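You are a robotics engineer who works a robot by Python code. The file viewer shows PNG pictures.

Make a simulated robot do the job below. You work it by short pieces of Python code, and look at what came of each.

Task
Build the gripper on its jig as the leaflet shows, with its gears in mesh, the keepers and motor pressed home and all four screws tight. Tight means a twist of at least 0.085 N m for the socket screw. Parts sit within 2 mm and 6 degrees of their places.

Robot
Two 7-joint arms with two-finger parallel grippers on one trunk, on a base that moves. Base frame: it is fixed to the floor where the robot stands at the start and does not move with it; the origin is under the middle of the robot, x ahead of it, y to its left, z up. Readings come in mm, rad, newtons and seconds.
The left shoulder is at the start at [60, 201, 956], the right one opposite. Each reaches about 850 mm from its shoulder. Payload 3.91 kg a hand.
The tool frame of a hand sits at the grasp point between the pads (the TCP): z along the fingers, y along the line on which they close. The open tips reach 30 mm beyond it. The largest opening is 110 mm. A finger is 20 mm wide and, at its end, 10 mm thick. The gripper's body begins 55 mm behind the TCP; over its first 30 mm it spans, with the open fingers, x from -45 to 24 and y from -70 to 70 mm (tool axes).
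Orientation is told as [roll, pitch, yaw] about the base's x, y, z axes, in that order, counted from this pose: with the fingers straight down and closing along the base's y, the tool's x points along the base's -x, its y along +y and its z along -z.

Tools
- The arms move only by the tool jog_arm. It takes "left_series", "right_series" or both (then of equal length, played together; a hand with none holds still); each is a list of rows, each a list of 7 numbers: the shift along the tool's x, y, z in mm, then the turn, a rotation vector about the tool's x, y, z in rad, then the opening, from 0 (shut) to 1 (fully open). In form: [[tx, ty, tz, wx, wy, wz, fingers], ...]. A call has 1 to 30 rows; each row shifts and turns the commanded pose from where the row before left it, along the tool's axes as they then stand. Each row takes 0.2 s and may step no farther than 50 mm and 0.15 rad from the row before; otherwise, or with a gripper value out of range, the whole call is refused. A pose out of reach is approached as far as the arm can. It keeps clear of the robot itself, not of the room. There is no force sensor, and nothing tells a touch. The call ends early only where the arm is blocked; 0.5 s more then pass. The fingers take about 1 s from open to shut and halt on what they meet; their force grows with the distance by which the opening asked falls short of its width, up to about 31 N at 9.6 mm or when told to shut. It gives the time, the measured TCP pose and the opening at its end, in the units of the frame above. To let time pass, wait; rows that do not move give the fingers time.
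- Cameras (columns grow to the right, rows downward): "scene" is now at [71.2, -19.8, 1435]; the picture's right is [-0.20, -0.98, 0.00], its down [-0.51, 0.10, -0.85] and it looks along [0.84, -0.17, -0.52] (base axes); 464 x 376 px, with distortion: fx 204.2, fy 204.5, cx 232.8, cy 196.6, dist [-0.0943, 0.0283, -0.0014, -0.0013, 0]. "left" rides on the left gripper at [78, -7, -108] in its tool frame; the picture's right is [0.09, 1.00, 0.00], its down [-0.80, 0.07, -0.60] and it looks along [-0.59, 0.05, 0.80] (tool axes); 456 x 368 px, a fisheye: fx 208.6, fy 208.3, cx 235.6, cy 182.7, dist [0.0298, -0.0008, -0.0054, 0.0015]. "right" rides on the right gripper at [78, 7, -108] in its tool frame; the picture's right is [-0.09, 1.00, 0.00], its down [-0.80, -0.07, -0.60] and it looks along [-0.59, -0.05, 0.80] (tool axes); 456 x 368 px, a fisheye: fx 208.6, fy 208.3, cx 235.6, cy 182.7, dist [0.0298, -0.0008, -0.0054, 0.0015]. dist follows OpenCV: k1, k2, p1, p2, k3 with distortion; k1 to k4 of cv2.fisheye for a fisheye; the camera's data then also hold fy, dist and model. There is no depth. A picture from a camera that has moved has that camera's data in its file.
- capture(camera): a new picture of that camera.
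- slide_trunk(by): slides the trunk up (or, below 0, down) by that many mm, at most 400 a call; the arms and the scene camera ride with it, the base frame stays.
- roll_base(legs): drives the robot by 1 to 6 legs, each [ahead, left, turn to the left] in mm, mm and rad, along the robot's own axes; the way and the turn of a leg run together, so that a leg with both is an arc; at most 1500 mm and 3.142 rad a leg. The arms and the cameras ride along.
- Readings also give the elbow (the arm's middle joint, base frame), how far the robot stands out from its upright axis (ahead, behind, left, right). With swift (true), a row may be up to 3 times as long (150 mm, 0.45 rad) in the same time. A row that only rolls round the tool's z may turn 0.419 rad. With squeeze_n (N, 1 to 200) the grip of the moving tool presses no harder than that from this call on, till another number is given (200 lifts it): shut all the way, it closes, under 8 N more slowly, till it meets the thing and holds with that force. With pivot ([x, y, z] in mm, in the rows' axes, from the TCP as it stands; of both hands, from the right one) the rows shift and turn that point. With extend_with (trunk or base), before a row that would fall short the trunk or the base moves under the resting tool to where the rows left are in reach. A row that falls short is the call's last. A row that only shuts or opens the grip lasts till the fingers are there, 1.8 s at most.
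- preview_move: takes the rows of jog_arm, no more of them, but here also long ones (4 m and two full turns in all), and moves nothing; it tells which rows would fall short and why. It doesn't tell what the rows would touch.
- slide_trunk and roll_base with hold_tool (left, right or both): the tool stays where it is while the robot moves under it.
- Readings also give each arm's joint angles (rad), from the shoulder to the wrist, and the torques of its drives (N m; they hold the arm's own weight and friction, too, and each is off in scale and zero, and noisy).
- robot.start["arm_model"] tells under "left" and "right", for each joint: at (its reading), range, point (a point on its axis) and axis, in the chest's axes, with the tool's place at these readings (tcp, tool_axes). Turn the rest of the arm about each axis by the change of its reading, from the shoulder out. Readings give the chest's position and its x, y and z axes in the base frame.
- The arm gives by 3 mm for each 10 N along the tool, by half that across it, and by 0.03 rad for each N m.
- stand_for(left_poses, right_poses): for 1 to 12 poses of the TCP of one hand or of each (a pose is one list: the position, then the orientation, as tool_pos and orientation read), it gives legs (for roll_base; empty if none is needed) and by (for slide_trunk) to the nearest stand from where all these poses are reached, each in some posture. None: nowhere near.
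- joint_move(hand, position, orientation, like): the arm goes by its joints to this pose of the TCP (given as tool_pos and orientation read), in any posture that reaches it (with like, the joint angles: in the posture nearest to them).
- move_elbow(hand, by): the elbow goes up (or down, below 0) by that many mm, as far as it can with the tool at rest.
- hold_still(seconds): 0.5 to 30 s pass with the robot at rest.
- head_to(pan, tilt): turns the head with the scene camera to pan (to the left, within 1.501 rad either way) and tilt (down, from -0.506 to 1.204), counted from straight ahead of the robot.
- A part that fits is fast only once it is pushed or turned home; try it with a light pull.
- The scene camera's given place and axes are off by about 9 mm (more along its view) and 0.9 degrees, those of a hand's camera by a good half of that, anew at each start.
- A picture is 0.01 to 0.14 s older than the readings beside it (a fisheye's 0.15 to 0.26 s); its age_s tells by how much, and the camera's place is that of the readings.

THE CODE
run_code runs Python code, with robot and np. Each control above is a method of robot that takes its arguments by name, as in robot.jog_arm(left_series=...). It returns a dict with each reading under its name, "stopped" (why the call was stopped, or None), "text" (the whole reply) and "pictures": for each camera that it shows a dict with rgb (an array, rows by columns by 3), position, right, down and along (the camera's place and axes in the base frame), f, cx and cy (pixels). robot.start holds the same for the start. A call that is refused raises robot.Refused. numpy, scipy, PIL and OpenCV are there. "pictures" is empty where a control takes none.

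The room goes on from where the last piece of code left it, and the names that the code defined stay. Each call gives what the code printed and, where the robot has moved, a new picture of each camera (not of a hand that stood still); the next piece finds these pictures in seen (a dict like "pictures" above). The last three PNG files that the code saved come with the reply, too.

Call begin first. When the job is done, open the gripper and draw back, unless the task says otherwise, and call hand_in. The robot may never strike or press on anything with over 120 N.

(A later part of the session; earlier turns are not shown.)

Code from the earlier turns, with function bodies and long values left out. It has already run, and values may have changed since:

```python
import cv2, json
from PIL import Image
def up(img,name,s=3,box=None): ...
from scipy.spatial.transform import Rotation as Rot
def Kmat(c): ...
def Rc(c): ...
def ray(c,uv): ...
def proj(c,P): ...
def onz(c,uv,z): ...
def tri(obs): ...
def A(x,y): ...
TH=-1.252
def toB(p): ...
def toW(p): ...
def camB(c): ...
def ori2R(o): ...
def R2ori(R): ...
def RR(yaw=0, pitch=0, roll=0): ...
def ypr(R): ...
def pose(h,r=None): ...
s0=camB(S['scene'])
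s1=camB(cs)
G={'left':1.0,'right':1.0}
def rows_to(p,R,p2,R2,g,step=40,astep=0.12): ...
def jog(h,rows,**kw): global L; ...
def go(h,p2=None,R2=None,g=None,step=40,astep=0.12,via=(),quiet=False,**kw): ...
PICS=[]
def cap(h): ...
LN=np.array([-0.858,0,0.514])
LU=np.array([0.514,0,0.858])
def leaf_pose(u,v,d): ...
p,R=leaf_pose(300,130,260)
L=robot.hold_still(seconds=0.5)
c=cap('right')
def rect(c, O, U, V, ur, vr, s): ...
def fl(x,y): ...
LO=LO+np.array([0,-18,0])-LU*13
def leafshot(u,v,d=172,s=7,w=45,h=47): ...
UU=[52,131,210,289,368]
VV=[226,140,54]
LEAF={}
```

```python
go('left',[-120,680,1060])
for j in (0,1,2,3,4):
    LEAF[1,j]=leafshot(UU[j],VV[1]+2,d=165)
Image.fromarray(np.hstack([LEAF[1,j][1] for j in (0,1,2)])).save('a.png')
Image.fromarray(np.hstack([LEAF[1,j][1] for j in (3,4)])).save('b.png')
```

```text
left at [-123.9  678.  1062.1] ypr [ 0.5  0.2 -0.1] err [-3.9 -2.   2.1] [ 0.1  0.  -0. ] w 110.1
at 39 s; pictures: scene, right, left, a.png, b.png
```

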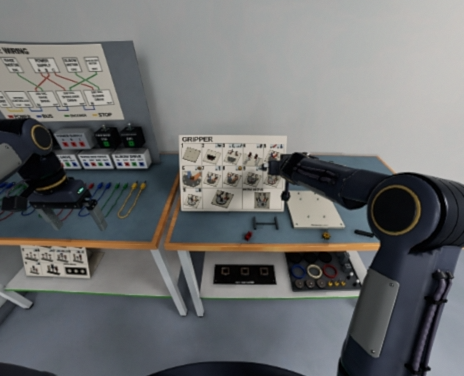

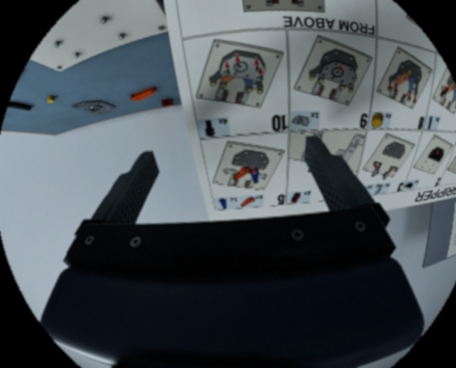

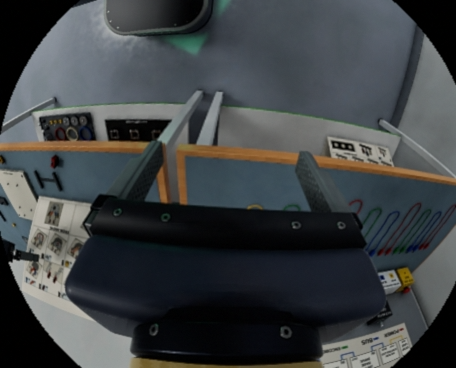

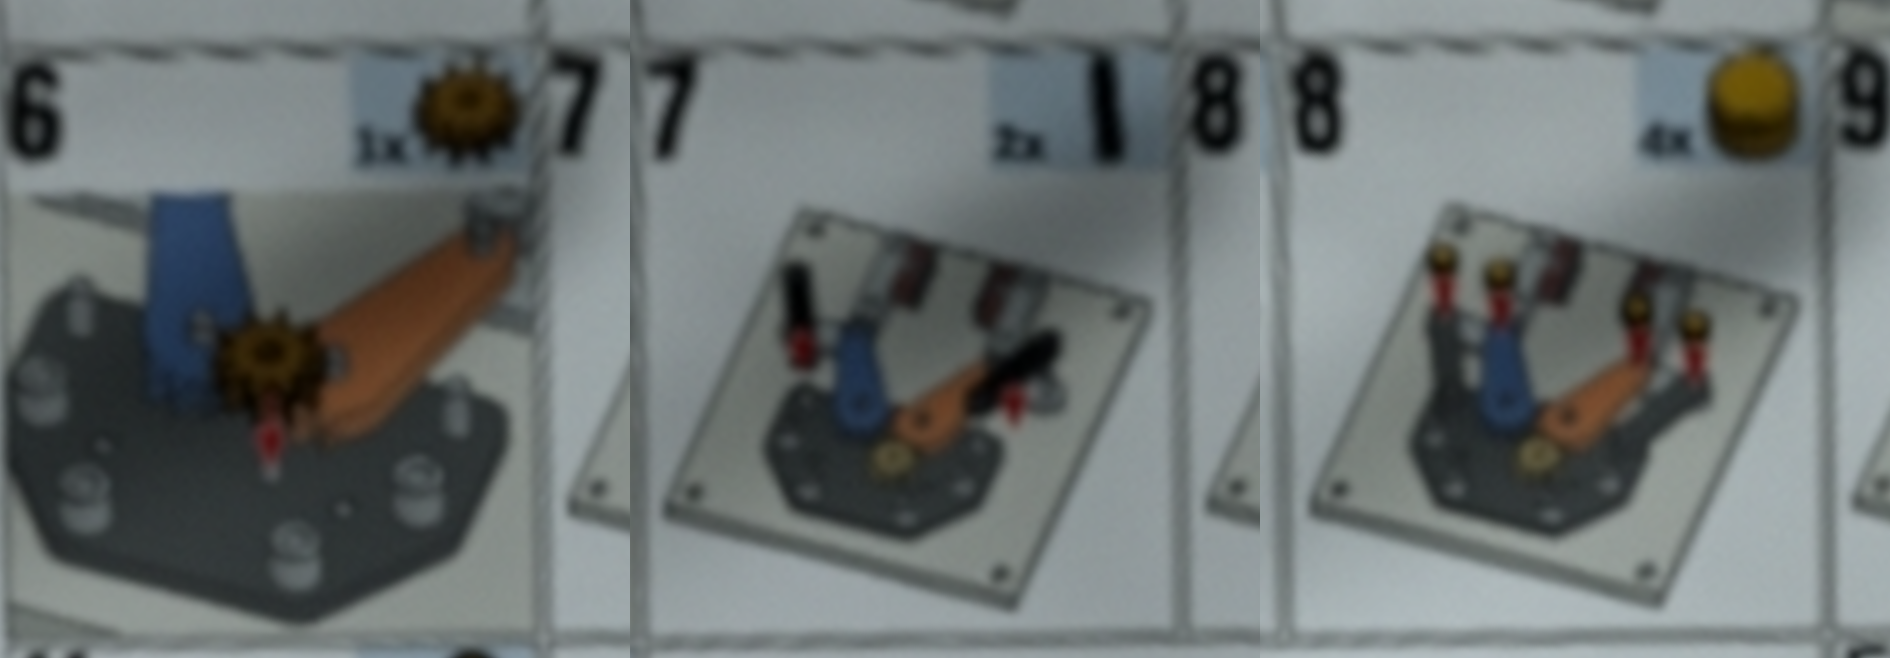

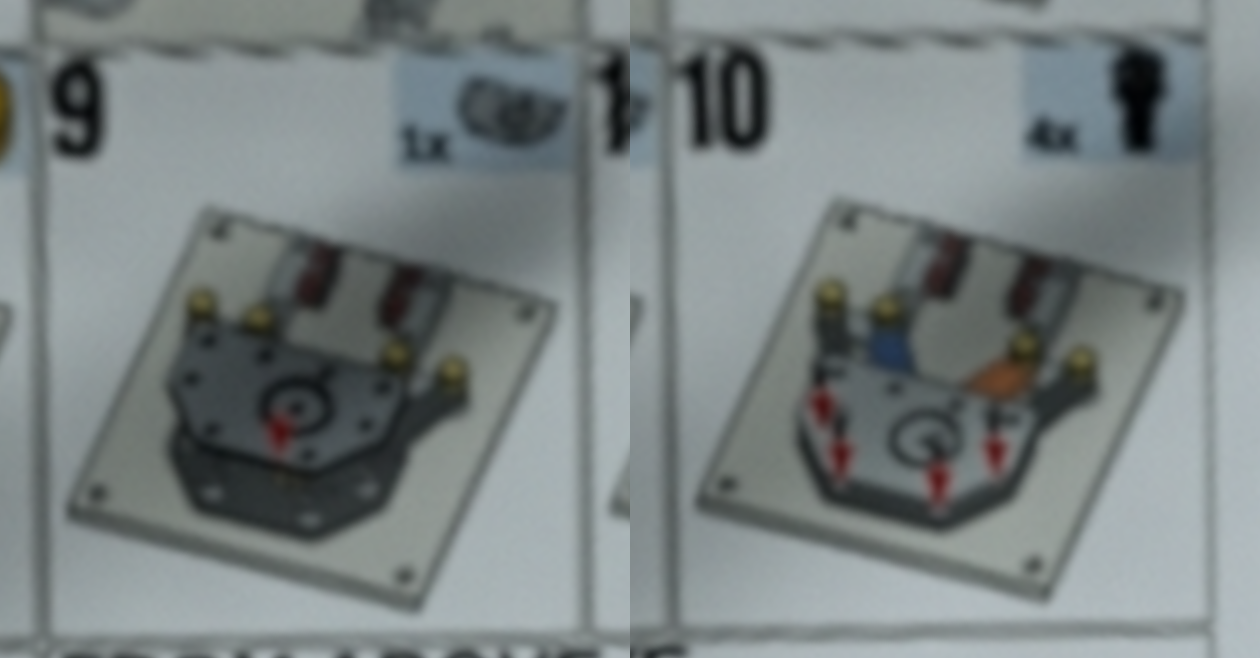

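```python
for j,u in ((2,330),(1,170),(0,52)):
    LEAF[2,j]=leafshot(u,VV[2]+2,d=162,s=9)
Image.fromarray(np.hstack([LEAF[2,j][1] for j in (0,1)])).save('a.png')
Image.fromarray(LEAF[2,2][1]).save('b.png')
p,R=leaf_pose(210,60,300);go('right',p,R)
```

```text
right at [  47.5  286.2 1040.2] ypr [  0.2 -59.4   0.2] err [-1.1 -2.8 -0.6] [ 0.1 -0.4  0.4] w 110.2
at 44 s; pictures: scene, right, a.png, b.png
```

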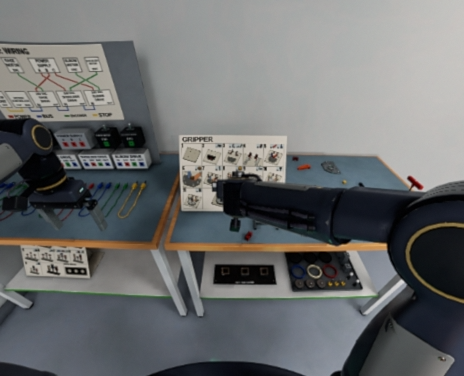

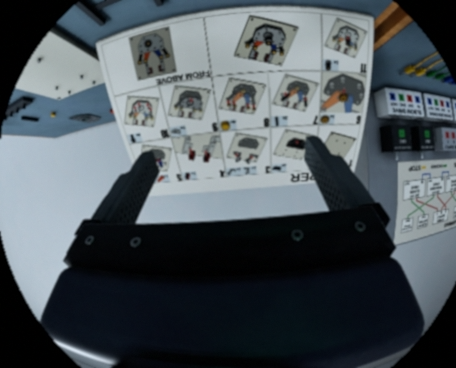

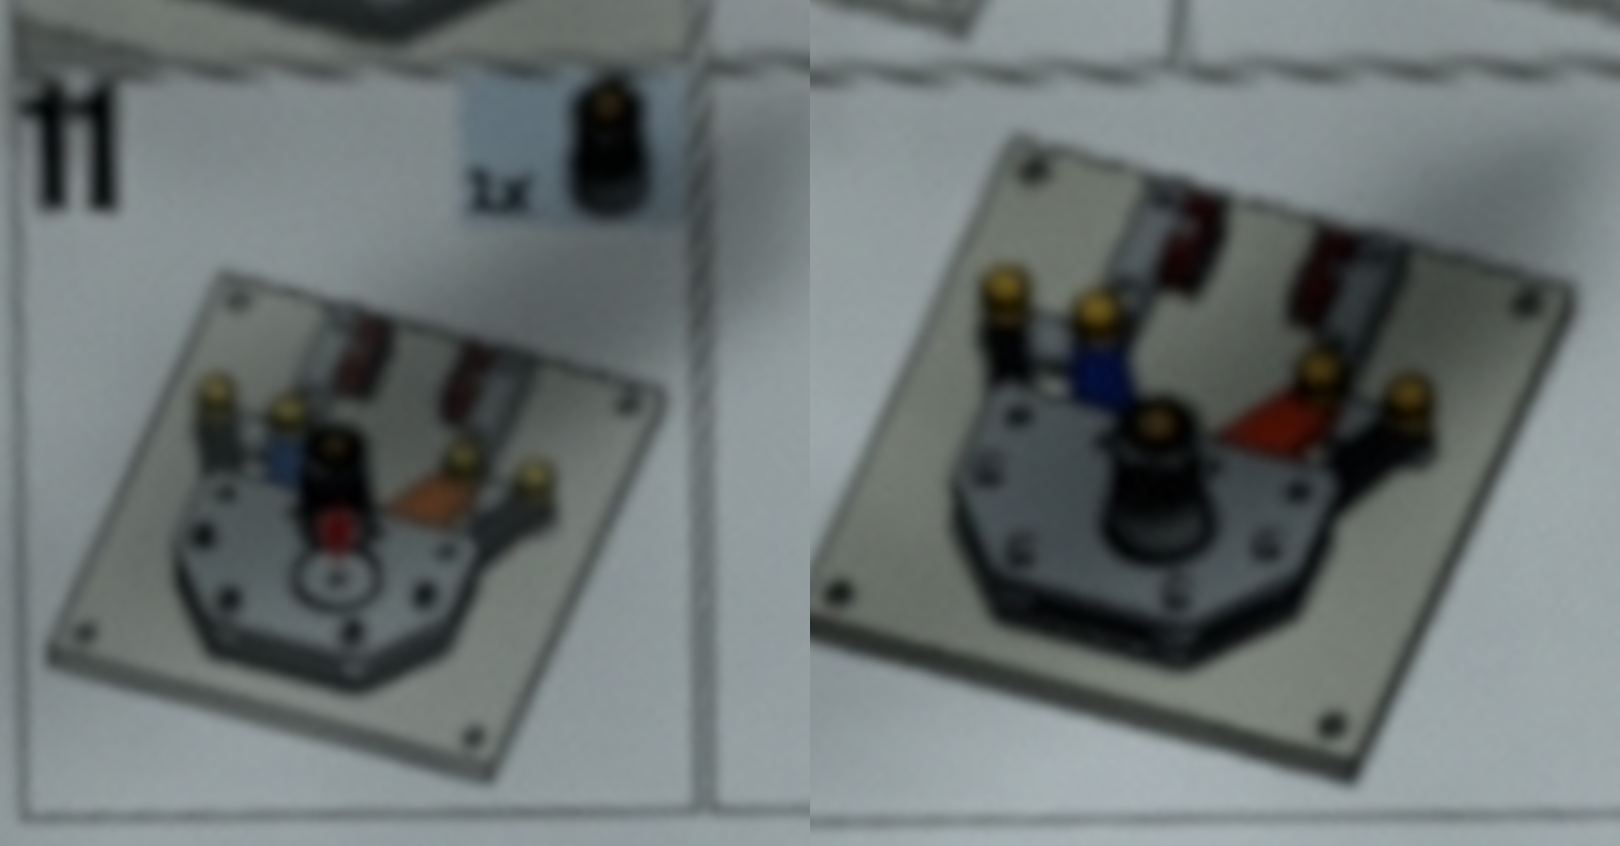

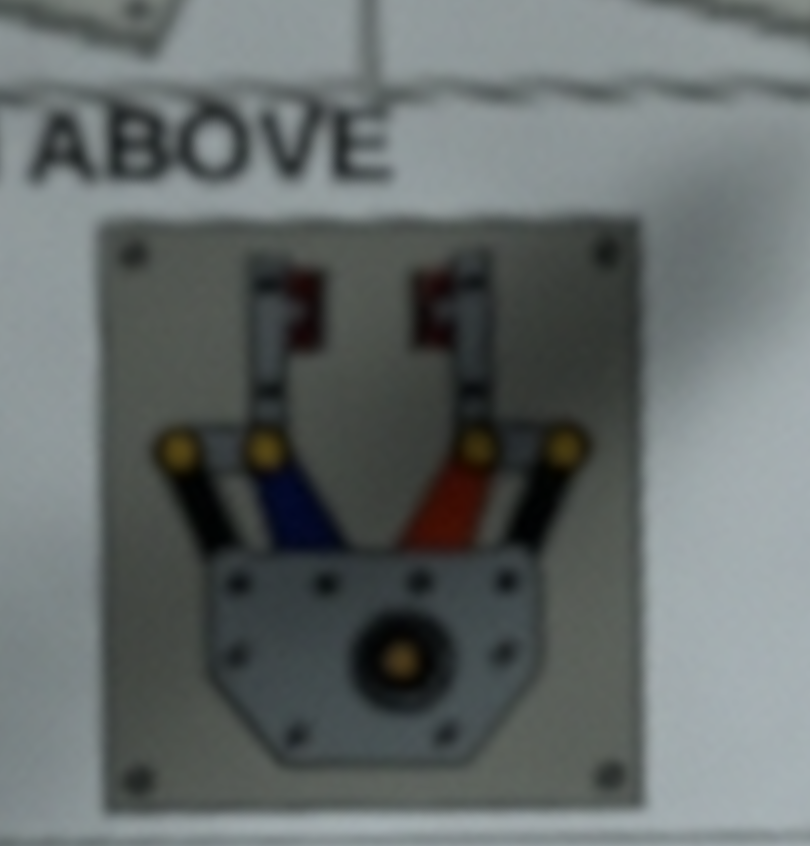

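```python
go('right',[-60,108,1060],RR(0,15,0))
go('left',[-60,508,1060],RR(0,15,0))
cr=cap('right');cl=cap('left')
up(np.hstack([cl['rgb'][::-1,::-1],cr['rgb'][::-1,::-1]]),'a.png',2)
print(toB(L['chest position']),L['stands out'])
```

```text
right at [ -59.   110.7 1058.1] ypr [ 0.3 14.9  0.1] err [ 1.   2.7 -1.9] [ 0.1 -0.1  0.3] w 110.2
left at [ -58.8  508.9 1059.3] ypr [ 0.2 15.   0. ] err [ 1.2  0.9 -0.7] [-0.   0.   0.2] w 110.1
[-514.77   307.551  955.6  ] [565.0, 287.0, 342.0, 343.0]
at 50 s; pictures: scene, right, left, a.png
```

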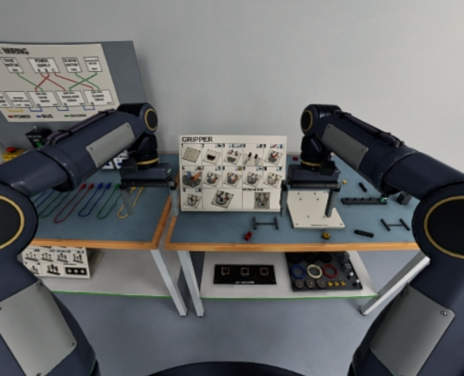

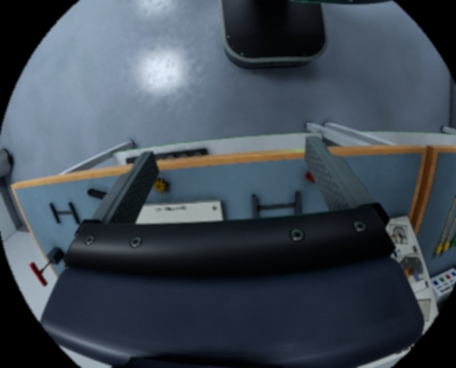

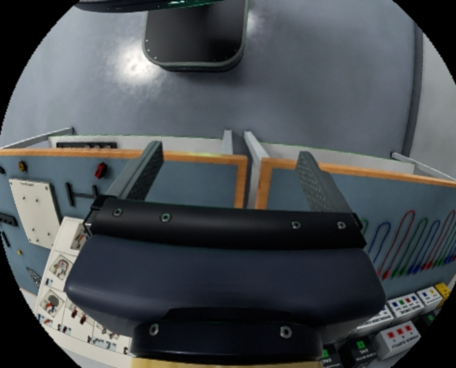

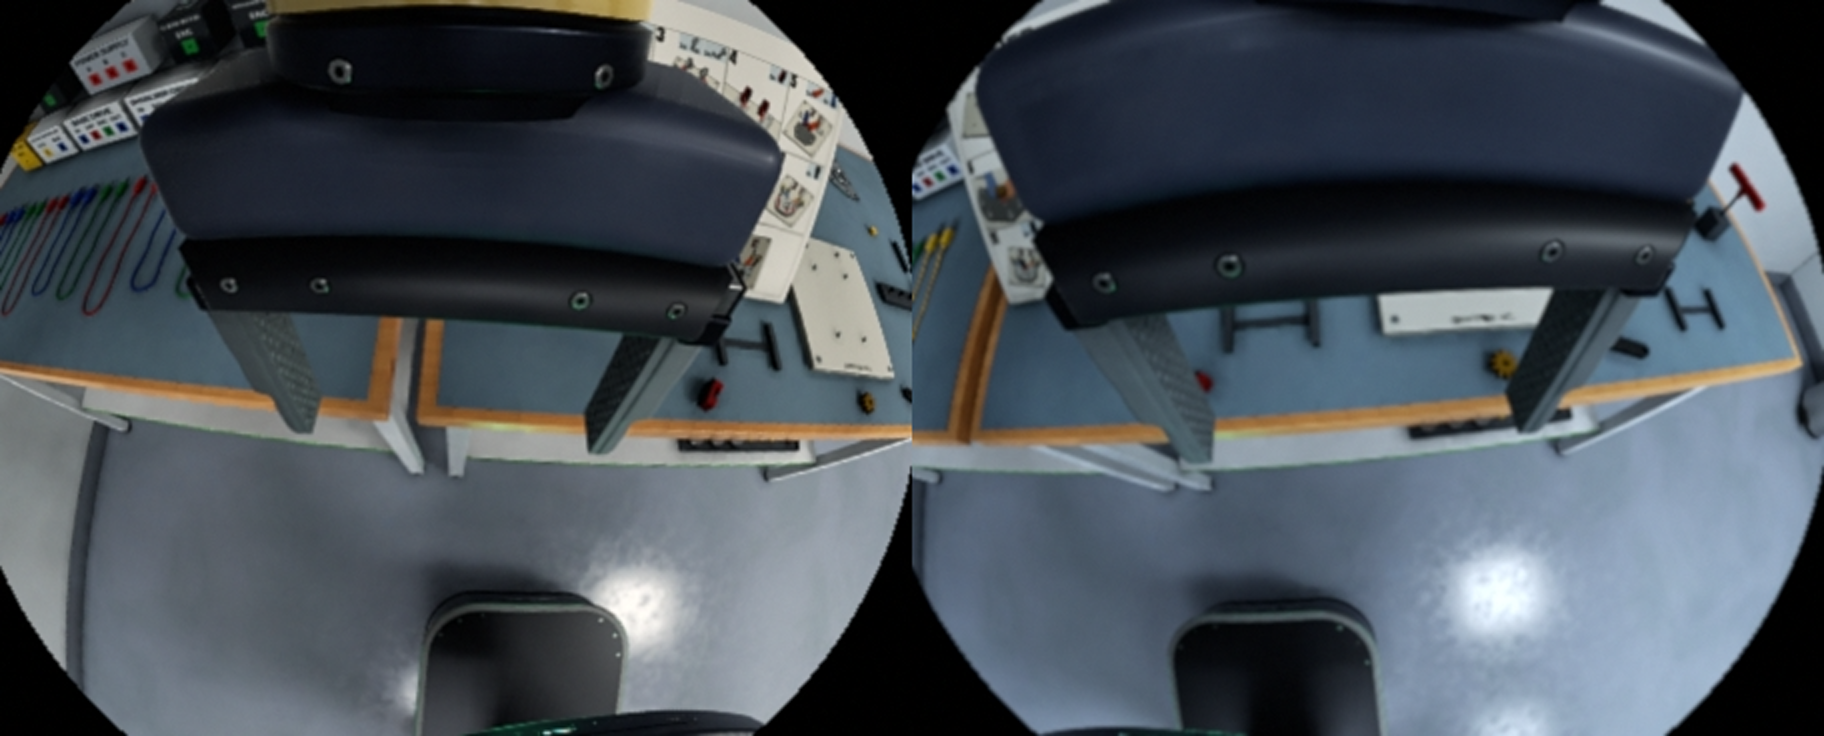

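```python
def f2(x,y): return (455-((x%912)-.5)/2,367-(y-.5)/2)
for n,a,b in [('screw',(612,635),(1366,661)),('screw1',(600,619),(1339,628)),('frontR',(605,612),(1355,618)),('frontL',(445,607),(1190,620)),('leg',(457,476),(1205,489)),('legR',(768,480),(1561,455)),('corner',(418,421),(985,444))]:
    print(n,tri([(cl,f2(*a)),(cr,f2(*b))]))
for z in (0,150,250):
    print(z,onz(cl,[f2(520,592),f2(520,604),f2(420,700),f2(624,700)],z).round(0).tolist(),onz(cr,[f2(1280,599),f2(1280,611),f2(1177,700),f2(1380,700)],z).round(0).tolist())
for z in (200,300,400):
    print('shelf',z,onz(cl,[f2(480,460),f2(760,466)],z).round(0).tolist(),onz(cr,[f2(1220,470),f2(1550,447)],z).round(0).tolist(),onz(s1,[(700/3,893/3)],z))
```

```text
screw (array([-382.199,   97.802,  240.09 ]), [array([-1.4, -7.1]), array([2.2, 7.4])])
screw1 (array([-318.562,  143.545,  250.687]), [array([-0.2, -3. ]), array([0.4, 3.1])])
frontR (array([-314.602,  106.846,  183.505]), [array([-0.1, -2.6]), array([0.4, 2.7])])
frontL (array([-307.678,  490.752,  202.394]), [array([ 0.1, -3. ]), array([0.2, 2.9])])
leg (array([ 21.519, 488.58 ,  53.043]), [array([ 0.1, -2. ]), array([0.1, 1.9])])
legR (array([  33.091, -571.117,    3.033]), [array([-0.1, -1.9]), array([0.4, 2. ])])
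corner (array([-15.388, 537.136, 800.754]), [array([ 0.2, -2.8]), array([0.1, 2.2])])
0 [[-278.0, 289.0, 0.0], [-312.0, 286.0, 0.0], [-619.0, 533.0, 0.0], [-621.0, -55.0, 0.0]] [[-302.0, 304.0, 0.0], [-336.0, 306.0, 0.0], [-623.0, 635.0, 0.0], [-623.0, 56.0, 0.0]]
150 [[-256.0, 315.0, 150.0], [-286.0, 313.0, 150.0], [-554.0, 529.0, 150.0], [-555.0, 16.0, 150.0]] [[-277.0, 280.0, 150.0], [-307.0, 282.0, 150.0], [-557.0, 570.0, 150.0], [-558.0, 64.0, 150.0]]
250 [[-241.0, 333.0, 250.0], [-268.0, 331.0, 250.0], [-510.0, 526.0, 250.0], [-512.0, 63.0, 250.0]] [[-261.0, 264.0, 250.0], [-288.0, 266.0, 250.0], [-514.0, 526.0, 250.0], [-514.0, 69.0, 250.0]]
shelf 200 [[57.0, 439.0, 200.0], [61.0, -365.0, 200.0]] [[41.0, 401.0, 200.0], [24.0, -428.0, 200.0]] [[ 69.554 309.16  200.   ]]
shelf 300 [[40.0, 445.0, 300.0], [44.0, -277.0, 300.0]] [[26.0, 372.0, 300.0], [11.0, -372.0, 300.0]] [[ 27.094 309.093 300.   ]]
shelf 400 [[24.0, 452.0, 400.0], [27.0, -189.0, 400.0]] [[11.0, 343.0, 400.0], [-3.0, -317.0, 400.0]] [[-15.366 309.026 400.   ]]
at 50 s; pictures: none, as the robot has not moved
```

```python
def basepos():
    x,y,hd=L['robot x, y, heading'];return toB([x,y,0])[:2],hd-TH
def drive(x,y,hd=0.0,**kw):
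    global L
    p,h=basepos();d=np.array([x,y])-p
    dh=hd-h
    legs=[]
    if np.linalg.norm(d)>2: legs.append([float(d[0]*np.cos(h)+d[1]*np.sin(h)),float(-d[0]*np.sin(h)+d[1]*np.cos(h)),0])
    if abs(dh)>0.01: legs.append([0,0,float(dh)])
    L=robot.roll_base(legs=legs,**kw)
    print('base',basepos(),L['stopped'])
go('right',[-100,0,1060],RR(0,0,0))
go('left',[-120,610,1060],RR(0,0,0))
drive(-400,-120)
L=robot.head_to(pan=0.15,tilt=0.75)
c=cap('scene');up(c['rgb'],'a.png',5,(70,90,420,290))
```

```text
right at [-101.6    2.2 1061.7] ypr [-0.2  0.4  0. ] err [-1.6  2.2  1.7] [ 0.   0.4 -0.2] w 110.2
left at [-121.2  609.6 1059.8] ypr [ 0.  -0.1 -0.2] err [-1.2 -0.4 -0.2] [-0.2 -0.1 -0. ] w 110.1
base (array([-404.643, -115.27 ]), 0.010000000000000009) None
at 56 s; pictures: scene, right, left, a.png
```

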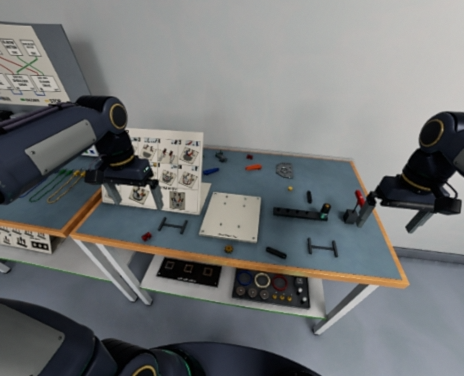

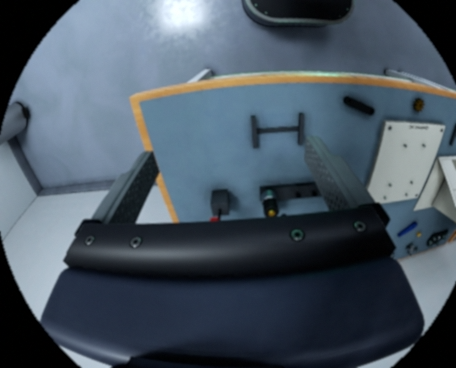

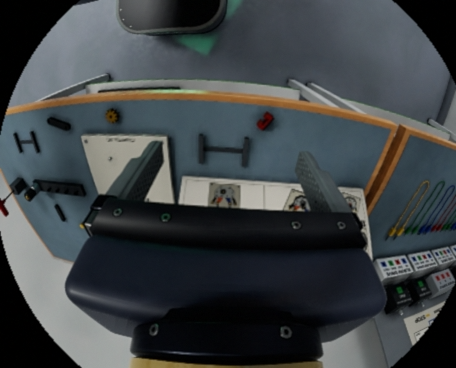

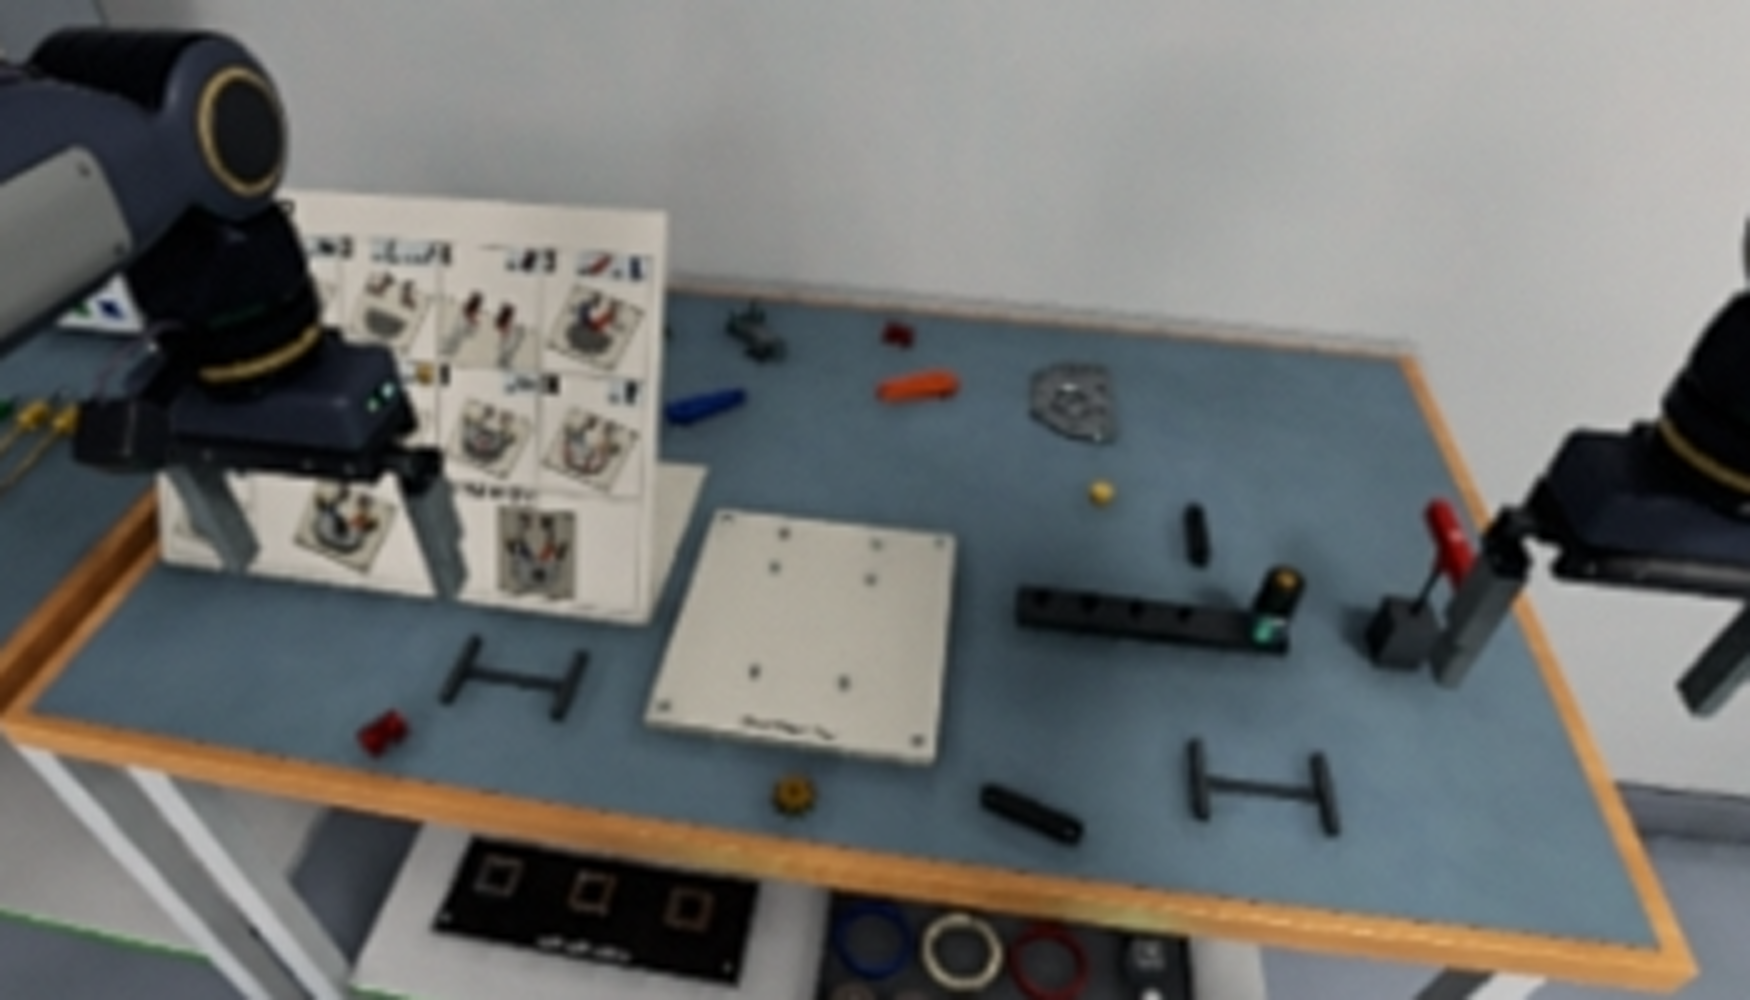

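```python
CAMT={'right':np.array([78,7,-108.]),'left':np.array([78,-7,-108.])}
def lookpose(h,T,dist,R,ang=14):
    a=np.radians(ang);d=R@np.array([-np.sin(a),0,np.cos(a)])
    return np.array(T,float)-d*dist-R@CAMT[h]
def look(h,T,dist,R,ang=14,**kw):
    go(h,lookpose(h,T,dist,R,ang),R,quiet=True,**kw)
    global L
    L=robot.hold_still(seconds=0.5)
    return cap(h)
go('left',[-60,330,1080],RR(0,0,0))
drive(-340,0)
JC=np.array([180,-35,810.])
CAL={'right':[],'left':[]}
c=look('right',JC,260,RR(0,0,0));CAL['right'].append(c)
print(pose('right'),L['right_joint angles'],L['right_elbow'])
up(c['rgb'][::-1,::-1],'a.png',3)
```

```text
left at [ -60.2  330.8 1079.9] ypr [ 0.3  0.1 -0.1] err [-0.2  0.8 -0.1] [-0.1  0.1  0.3] w 110.1
base (array([-333.039,   -0.742]), 0.0040000000000000036) None
(array([198.099, -43.571, 954.1  ]), array([[-1.   ,  0.003, -0.002],
       [ 0.003,  1.   , -0.004],
       [ 0.002, -0.004, -1.   ]])) [-0.41, 0.738, 0.04, 1.201, -0.351, 1.372, 0.546] [755.1, 416.3, 1222.4]
at 63 s; pictures: scene, right, left, a.png
```

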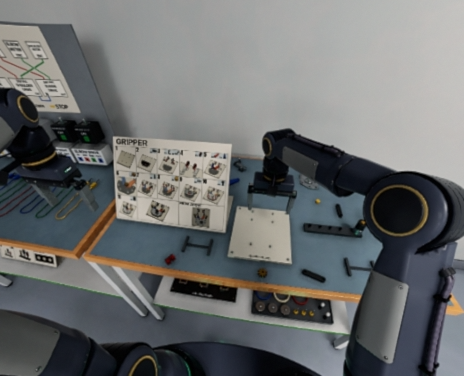

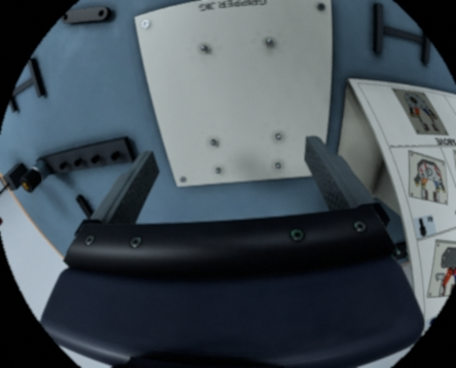

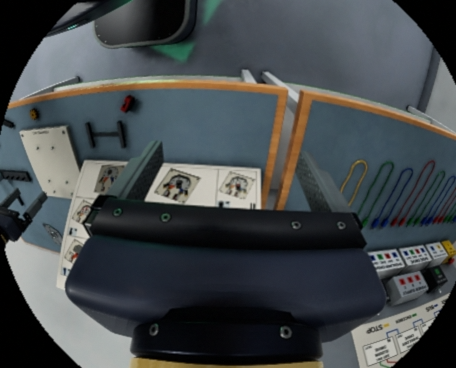

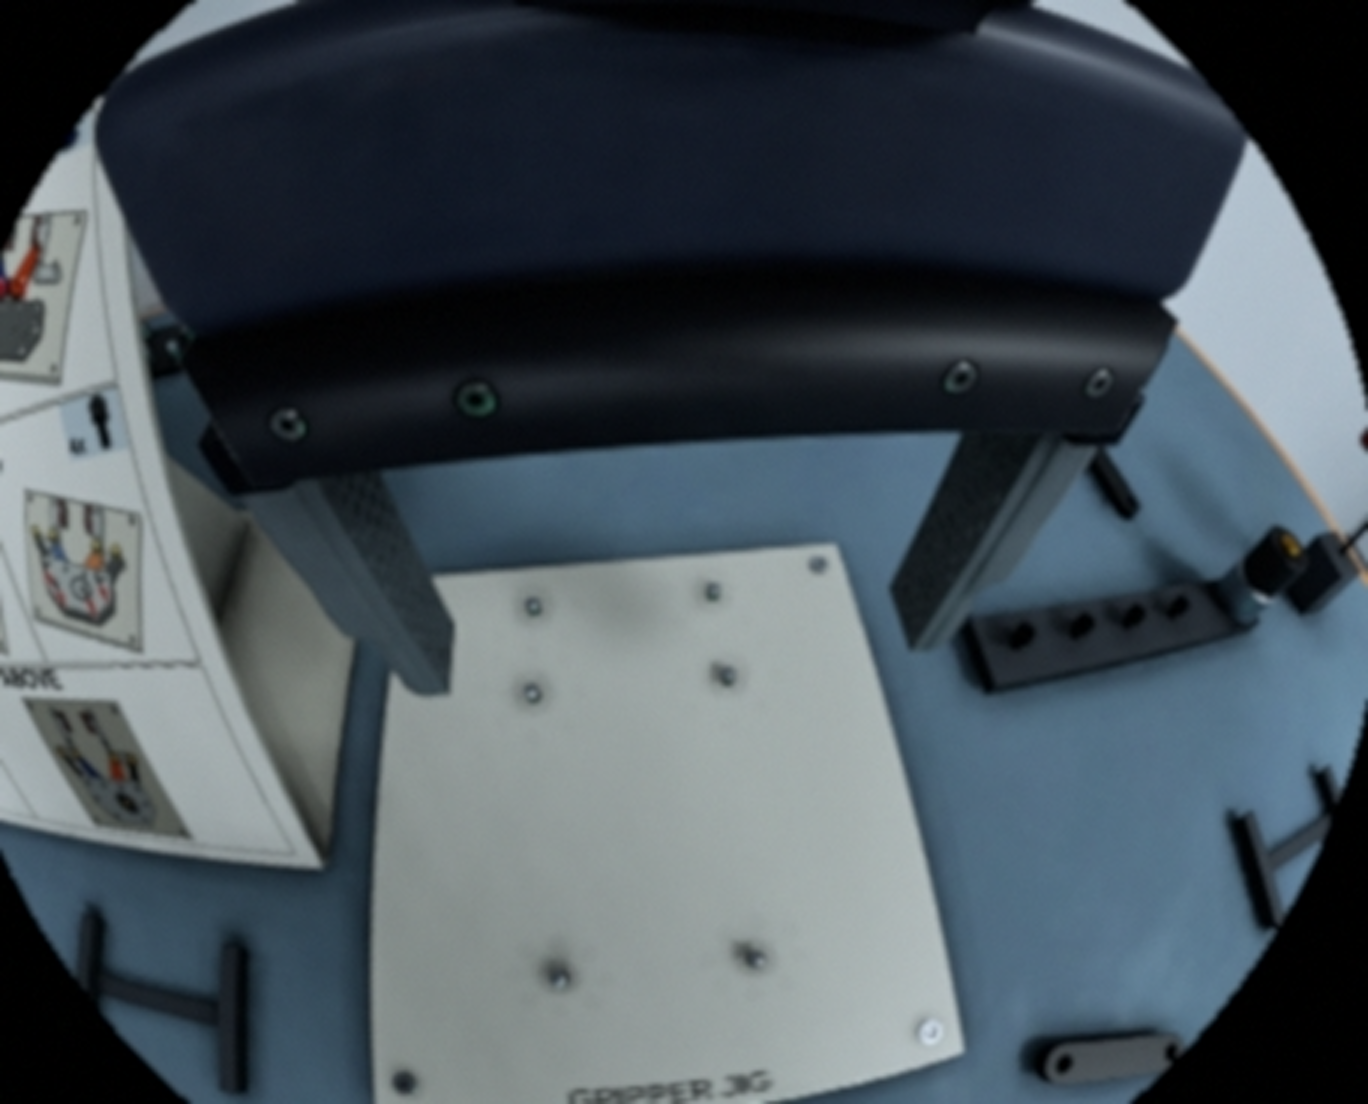

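```python
go('right',[60,-250,1060],RR(0,0,0))
def LP(u,v): return LO+np.array([0,-u,0])+LU*v
def Rleaf(spin,tx,ty):
    return RR(0,-45,0)@Rot.from_euler('xyz',[tx,ty,spin],degrees=True).as_matrix()
def clearance(p,R):
    pts=np.array([[x,y,z] for x in(-10,10) for y in(-65,65) for z in(30,)]+[[x,y,z] for x in(-45,24) for y in(-85,85) for z in(-55,-110)]+[[100,y,-108] for y in(-30,30)])
    W=p+pts@R.T
    return ((W-LO)@LN).min(),W[:,2].min()
views=[(0,0,0,260),(0,0,0,210),(45,0,0,240),(80,0,0,240),(30,25,0,250),(-30,25,0,250),(0,0,20,240),(-45,0,0,240),(-80,0,0,240),(-30,-25,0,250),(30,-25,0,250),(0,0,-20,250),(0,0,0,300)]
for v in views:
    R=Rleaf(*v[:3]);p=lookpose('left',LP(230,150),v[3],R)
    print(v,p.round(0),np.round(clearance(p,R)),ypr(R).round(0))
```

```text
right at [  57.7 -250.6 1057.7] ypr [-0.1 -0.3 -0. ] err [-2.3 -0.6 -2.3] [-0.  -0.3 -0.1] w 110.2
(0, 0, 0, 260) [ 128.  283. 1065.] [ 105. 1037.] [  0. -45.   0.]
(0, 0, 0, 210) [ 171.  283. 1039.] [  55. 1011.] [  0. -45.   0.]
(45, 0, 0, 240) [ 145.  267. 1054.] [ 75. 996.] [-55. -30.  35.]
(80, 0, 0, 240) [ 138.  258. 1048.] [ 74. 980.] [-83.  -7.  45.]
(30, 25, 0, 250) [ 168.  322. 1070.] [  43. 1039.] [-39. -38.   2.]
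(-30, 25, 0, 250) [ 124.  340. 1025.] [ 70. 964.] [ 39. -38. -52.]
(0, 0, 20, 240) [ 185.  283. 1074.] [  62. 1043.] [  0. -25.   0.]
(-45, 0, 0, 240) [ 138.  295. 1047.] [ 77. 989.] [ 55. -30. -35.]
(-80, 0, 0, 240) [ 129.  297. 1038.] [ 77. 971.] [ 83.  -7. -45.]
(-30, -25, 0, 250) [ 160.  241. 1069.] [  51. 1038.] [ 39. -38.  -2.]
(30, -25, 0, 250) [ 124.  223. 1034.] [ 74. 973.] [-39. -38.  52.]
(0, 0, -20, 250) [ 105.  283. 1025.] [105. 980.] [  0. -65.   0.]
(0, 0, 0, 300) [  94.  283. 1086.] [ 145. 1058.] [  0. -45.   0.]
at 65 s; pictures: scene, right
```

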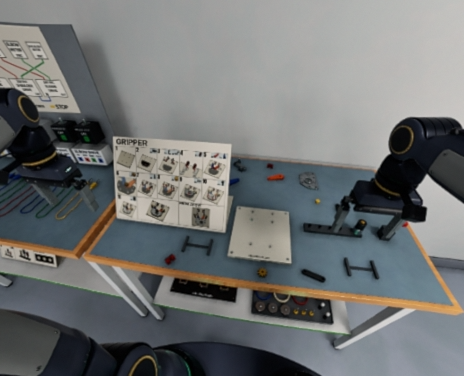

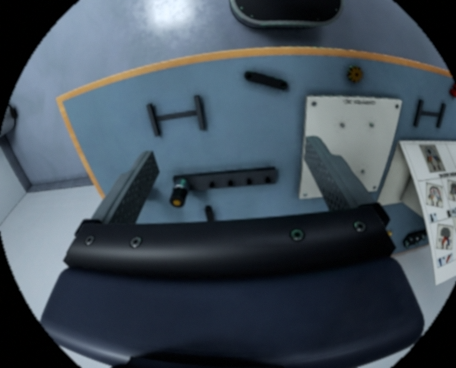

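```python
CAL={'right':[],'left':[]}
for v in views:
    R=Rleaf(*v[:3])
    c=look('left',LP(230,150),v[3],R);CAL['left'].append(c)
    print(v,(c['tool'][0]-lookpose('left',LP(230,150),v[3],R)).round(1),L['left_joint angles'])
go('left',[-60,400,1080],RR(0,0,0))
def sheet(ims,n=4):
    ims=list(ims)
    while len(ims)%n: ims.append(np.zeros_like(ims[0]))
    return np.vstack([np.hstack(ims[i:i+n]) for i in range(0,len(ims),n)])
Image.fromarray(sheet([c['rgb'][:230] for c in CAL['left']])).save('a.png')
```

```text
(0, 0, 0, 260) [ 0.3  0.2 -0.5] [-0.01, -0.134, 0.03, 1.927, -0.496, 0.597, 0.194]
(0, 0, 0, 210) [-0.4  1.4  0.8] [0.009, 0.009, 0.012, 1.869, -0.52, 0.503, 0.216]
(45, 0, 0, 240) [ 0.7 -1.7 -0.5] [-0.042, -0.068, 0.035, 1.918, -0.572, 0.571, -0.483]
(80, 0, 0, 240) [-1.7  0.4 -0.8] [-0.082, -0.084, 0.019, 1.967, -0.646, 0.55, -1.004]
(30, 25, 0, 250) [ 1.5  1.3 -1.4] [0.091, 0.134, -0.19, 1.464, 0.262, 1.08, -1.114]
(-30, 25, 0, 250) [ 0.4 -1.2  2.9] [0.225, -0.059, -0.293, 1.962, 0.963, 0.705, -0.944]
(0, 0, 20, 240) [-1.   1.2 -1.5] [-0.052, 0.176, 0.023, 1.461, -0.398, 1.091, 0.105]
(-45, 0, 0, 240) [ 0.9 -1.9 -1. ] [0.005, -0.094, -0.017, 1.929, -0.459, 0.539, 0.923]
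(-80, 0, 0, 240) [-1.   1.8  1.7] [0.084, -0.122, 0.035, 1.979, -0.445, 0.496, 1.501]
(-30, -25, 0, 250) [ 0.3 -0.9  1.5] [-0.127, 0.178, 0.279, 1.679, -1.009, 1.199, 1.319]
(30, -25, 0, 250) [ 0.4 -1.5 -1.9] [-0.159, 0.042, 0.284, 2.182, -1.618, 0.939, 1.009]
(0, 0, -20, 250) [0.5 1.5 0. ] [-0.243, -0.239, -0.318, 2.313, -2.375, 0.157, 1.965]
(0, 0, 0, 300) [-0.4  0.9  1.2] [-1.063, -0.375, -0.702, 1.95, -0.93, 0.929, 0.541]
left at [ -59.6  401.4 1077.6] ypr [-0.2 -0.4  0.1] err [ 0.4  1.4 -2.4] [ 0.1 -0.4 -0.2] w 110.1
at 101 s; pictures: scene, left, a.png
```

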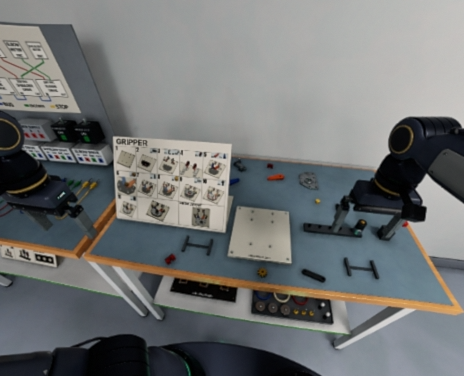

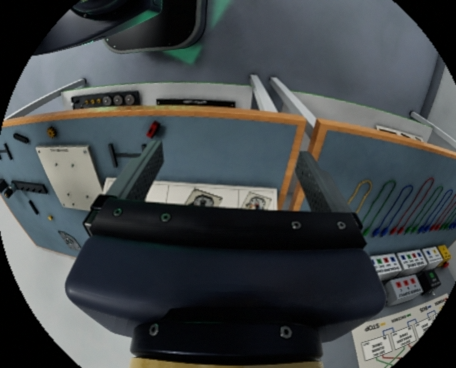

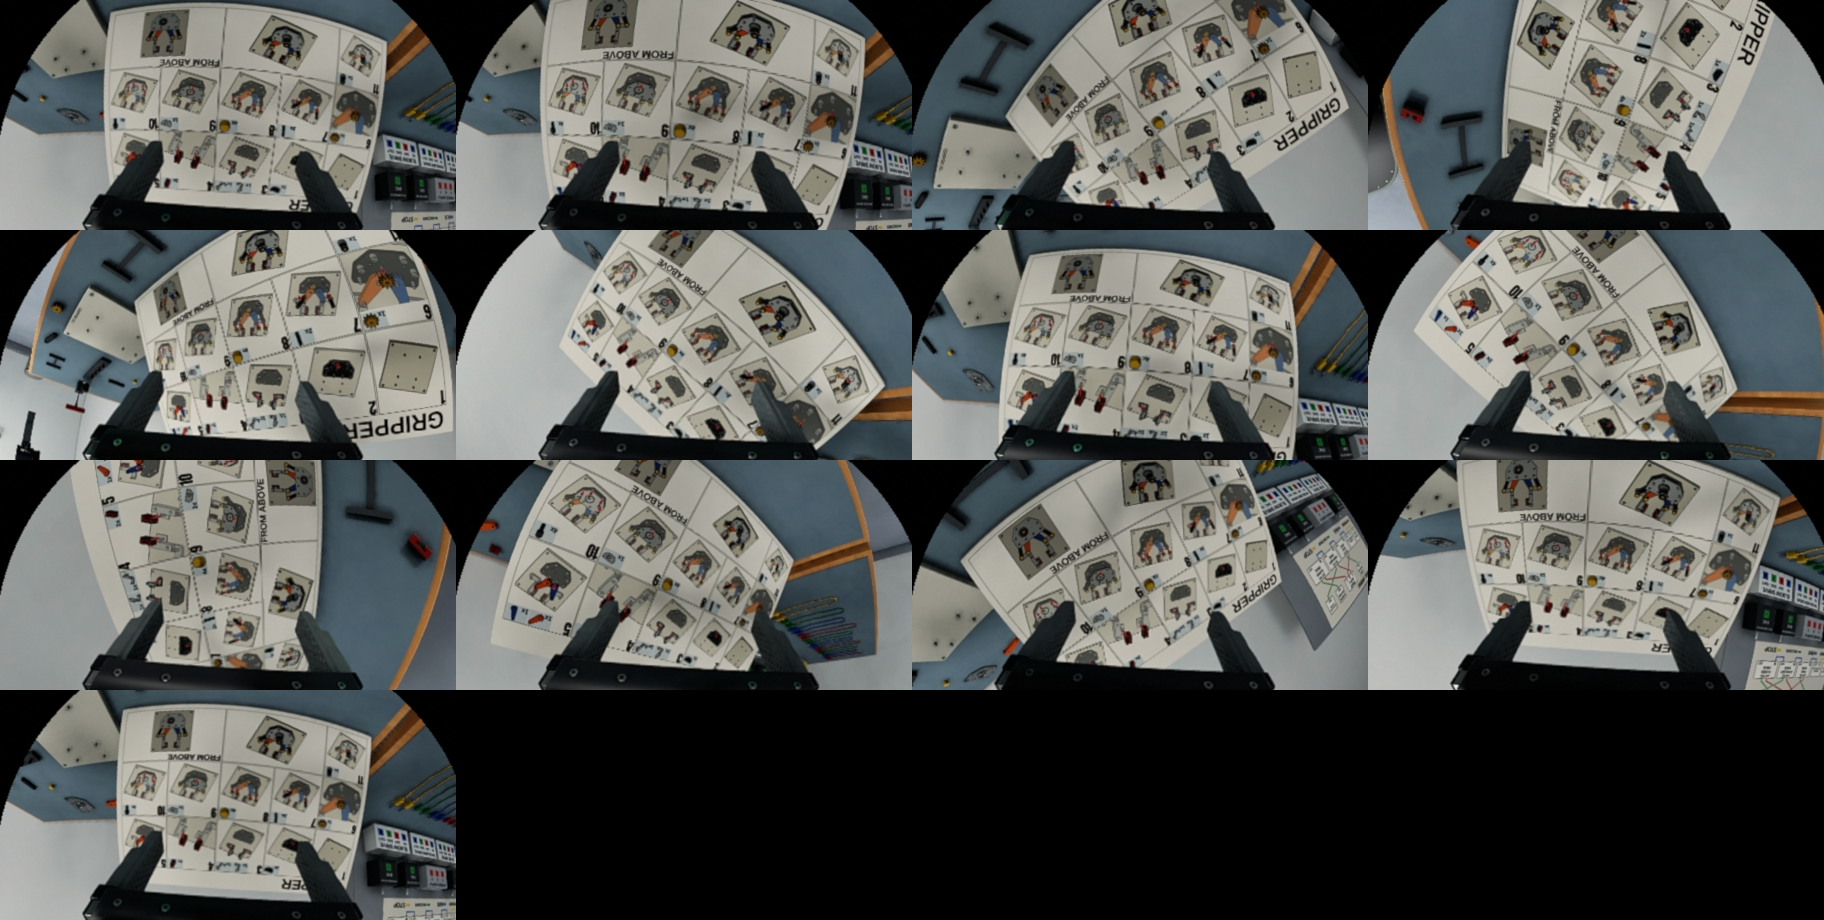

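```python
print(L['left_joint angles'],toB(L['left_elbow']))
QL=[-0.1,0.34,0.0,1.32,-0.34,1.55,0.23];QR=[-0.1,0.34,0.0,1.32,-0.34,1.55,0.23]
def jmove(h,p,R,like=None):
    global L
    kw={} if like is None else dict(like=list(map(float,like)))
    L=robot.joint_move(hand=h,position=toW(p).tolist(),orientation=R2ori(R).tolist(),**kw)
    print('jm',pose(h)[0].round(1),ypr(pose(h)[1]).round(1),L[h+'_joint angles'],L['stopped'])
jmove('left',[-40,520,1080],RR(0,0,0),[0.9,0.2,0,1.5,-0.34,1.5,-0.7])
print(toB(L['left_elbow']))
```

```text
[-0.956, -0.456, -0.777, 1.662, -0.684, 1.836, 0.058] [-363.693  420.385 1197.3  ]
jm [ -39.6  519.6 1079. ] [0.1 0.1 0.2] [0.403, -0.003, -0.262, 1.314, -0.278, 1.606, -0.707] None
[-277.842  315.176 1274.3  ]
at 104 s; pictures: scene, left
```

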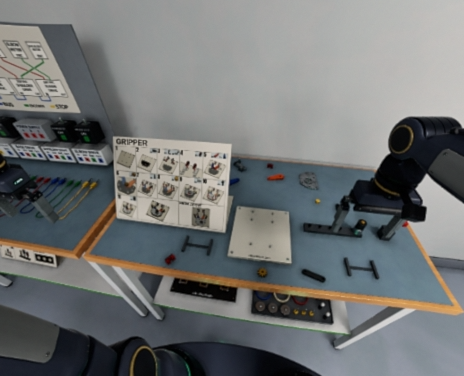

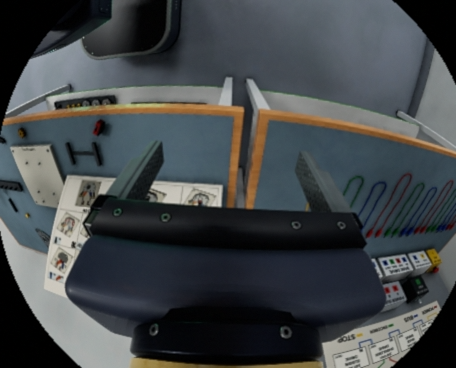

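```python
go('right',[80,100,1080],RR(0,-30,0))
for v in views:
    R=Rleaf(*v[:3])
    c=look('right',LP(290,150),v[3],R);CAL['right'].append(c)
    print(v,(c['tool'][0]-lookpose('right',LP(290,150),v[3],R)).round(1),L['right_joint angles'])
go('right',[100,-100,1060],RR(0,0,0))
Image.fromarray(sheet([c['rgb'][:230] for c in CAL['right']])).save('a.png')
```

```text
right at [  77.8   99.1 1083.1] ypr [ -0.2 -29.8   0.3] err [-2.2 -0.9  3.1] [ 0.2  0.2 -0. ] w 110.2
(0, 0, 0, 260) [ 1.3  0.7 -0.2] [-1.007, 0.845, 0.12, 1.141, -1.011, 1.216, 1.342]
(0, 0, 0, 210) [-0.1  0.4 -0.1] [-0.946, 0.916, 0.101, 1.089, -1.023, 1.145, 1.309]
(45, 0, 0, 240) [-1.  -1.1  0.5] [-1.031, 0.822, 0.012, 1.227, -0.967, 1.117, 2.143]
(80, 0, 0, 240) [ 0.7  0.4 -0.7] [-1.098, 0.824, -0.087, 1.257, -0.897, 1.08, 2.749]
(30, 25, 0, 250) [ -6.7 -11.6  -6.3] [-1.049, 1.421, 0.061, 0.037, -0.911, 1.855, 1.599]
(-30, 25, 0, 250) [-0.6 -0.4  0.6] [-1.208, 1.297, -0.096, 0.634, -1.103, 1.583, 0.831]
(0, 0, 20, 240) [ 0.4 -1.  -0.5] [-0.88, 1.105, 0.157, 0.489, -0.689, 1.562, 0.883]
(-45, 0, 0, 240) [-0.  -0.1 -1. ] [-1.009, 0.925, 0.094, 1.045, -0.995, 1.211, 0.532]
(-80, 0, 0, 240) [0.3 1.4 0.2] [-0.995, 0.948, 0.157, 1.037, -1.047, 1.237, -0.049]
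(-30, -25, 0, 250) [ 0.3 -0.6 -0.7] [-0.653, 0.691, 0.295, 1.241, -0.663, 0.909, 0.405]
(30, -25, 0, 250) [-0.7  1.5 -0.1] [-1.354, 0.628, -0.564, 1.803, -1.375, 0.304, 2.442]
(0, 0, -20, 250) [-0.2 -1.8  0.1] [-1.421, 0.888, -0.417, 1.494, -1.173, 0.894, 1.805]
(0, 0, 0, 300) [1.8 1.3 0.8] [-1.236, 0.803, -0.192, 1.164, -0.771, 1.182, 1.269]
right at [  98.9 -100.4 1058.2] ypr [ 0.2 -0.3  0.2] err [-1.1 -0.4 -1.8] [ 0.2 -0.3  0.2] w 110.2
at 139 s; pictures: scene, right, a.png
```

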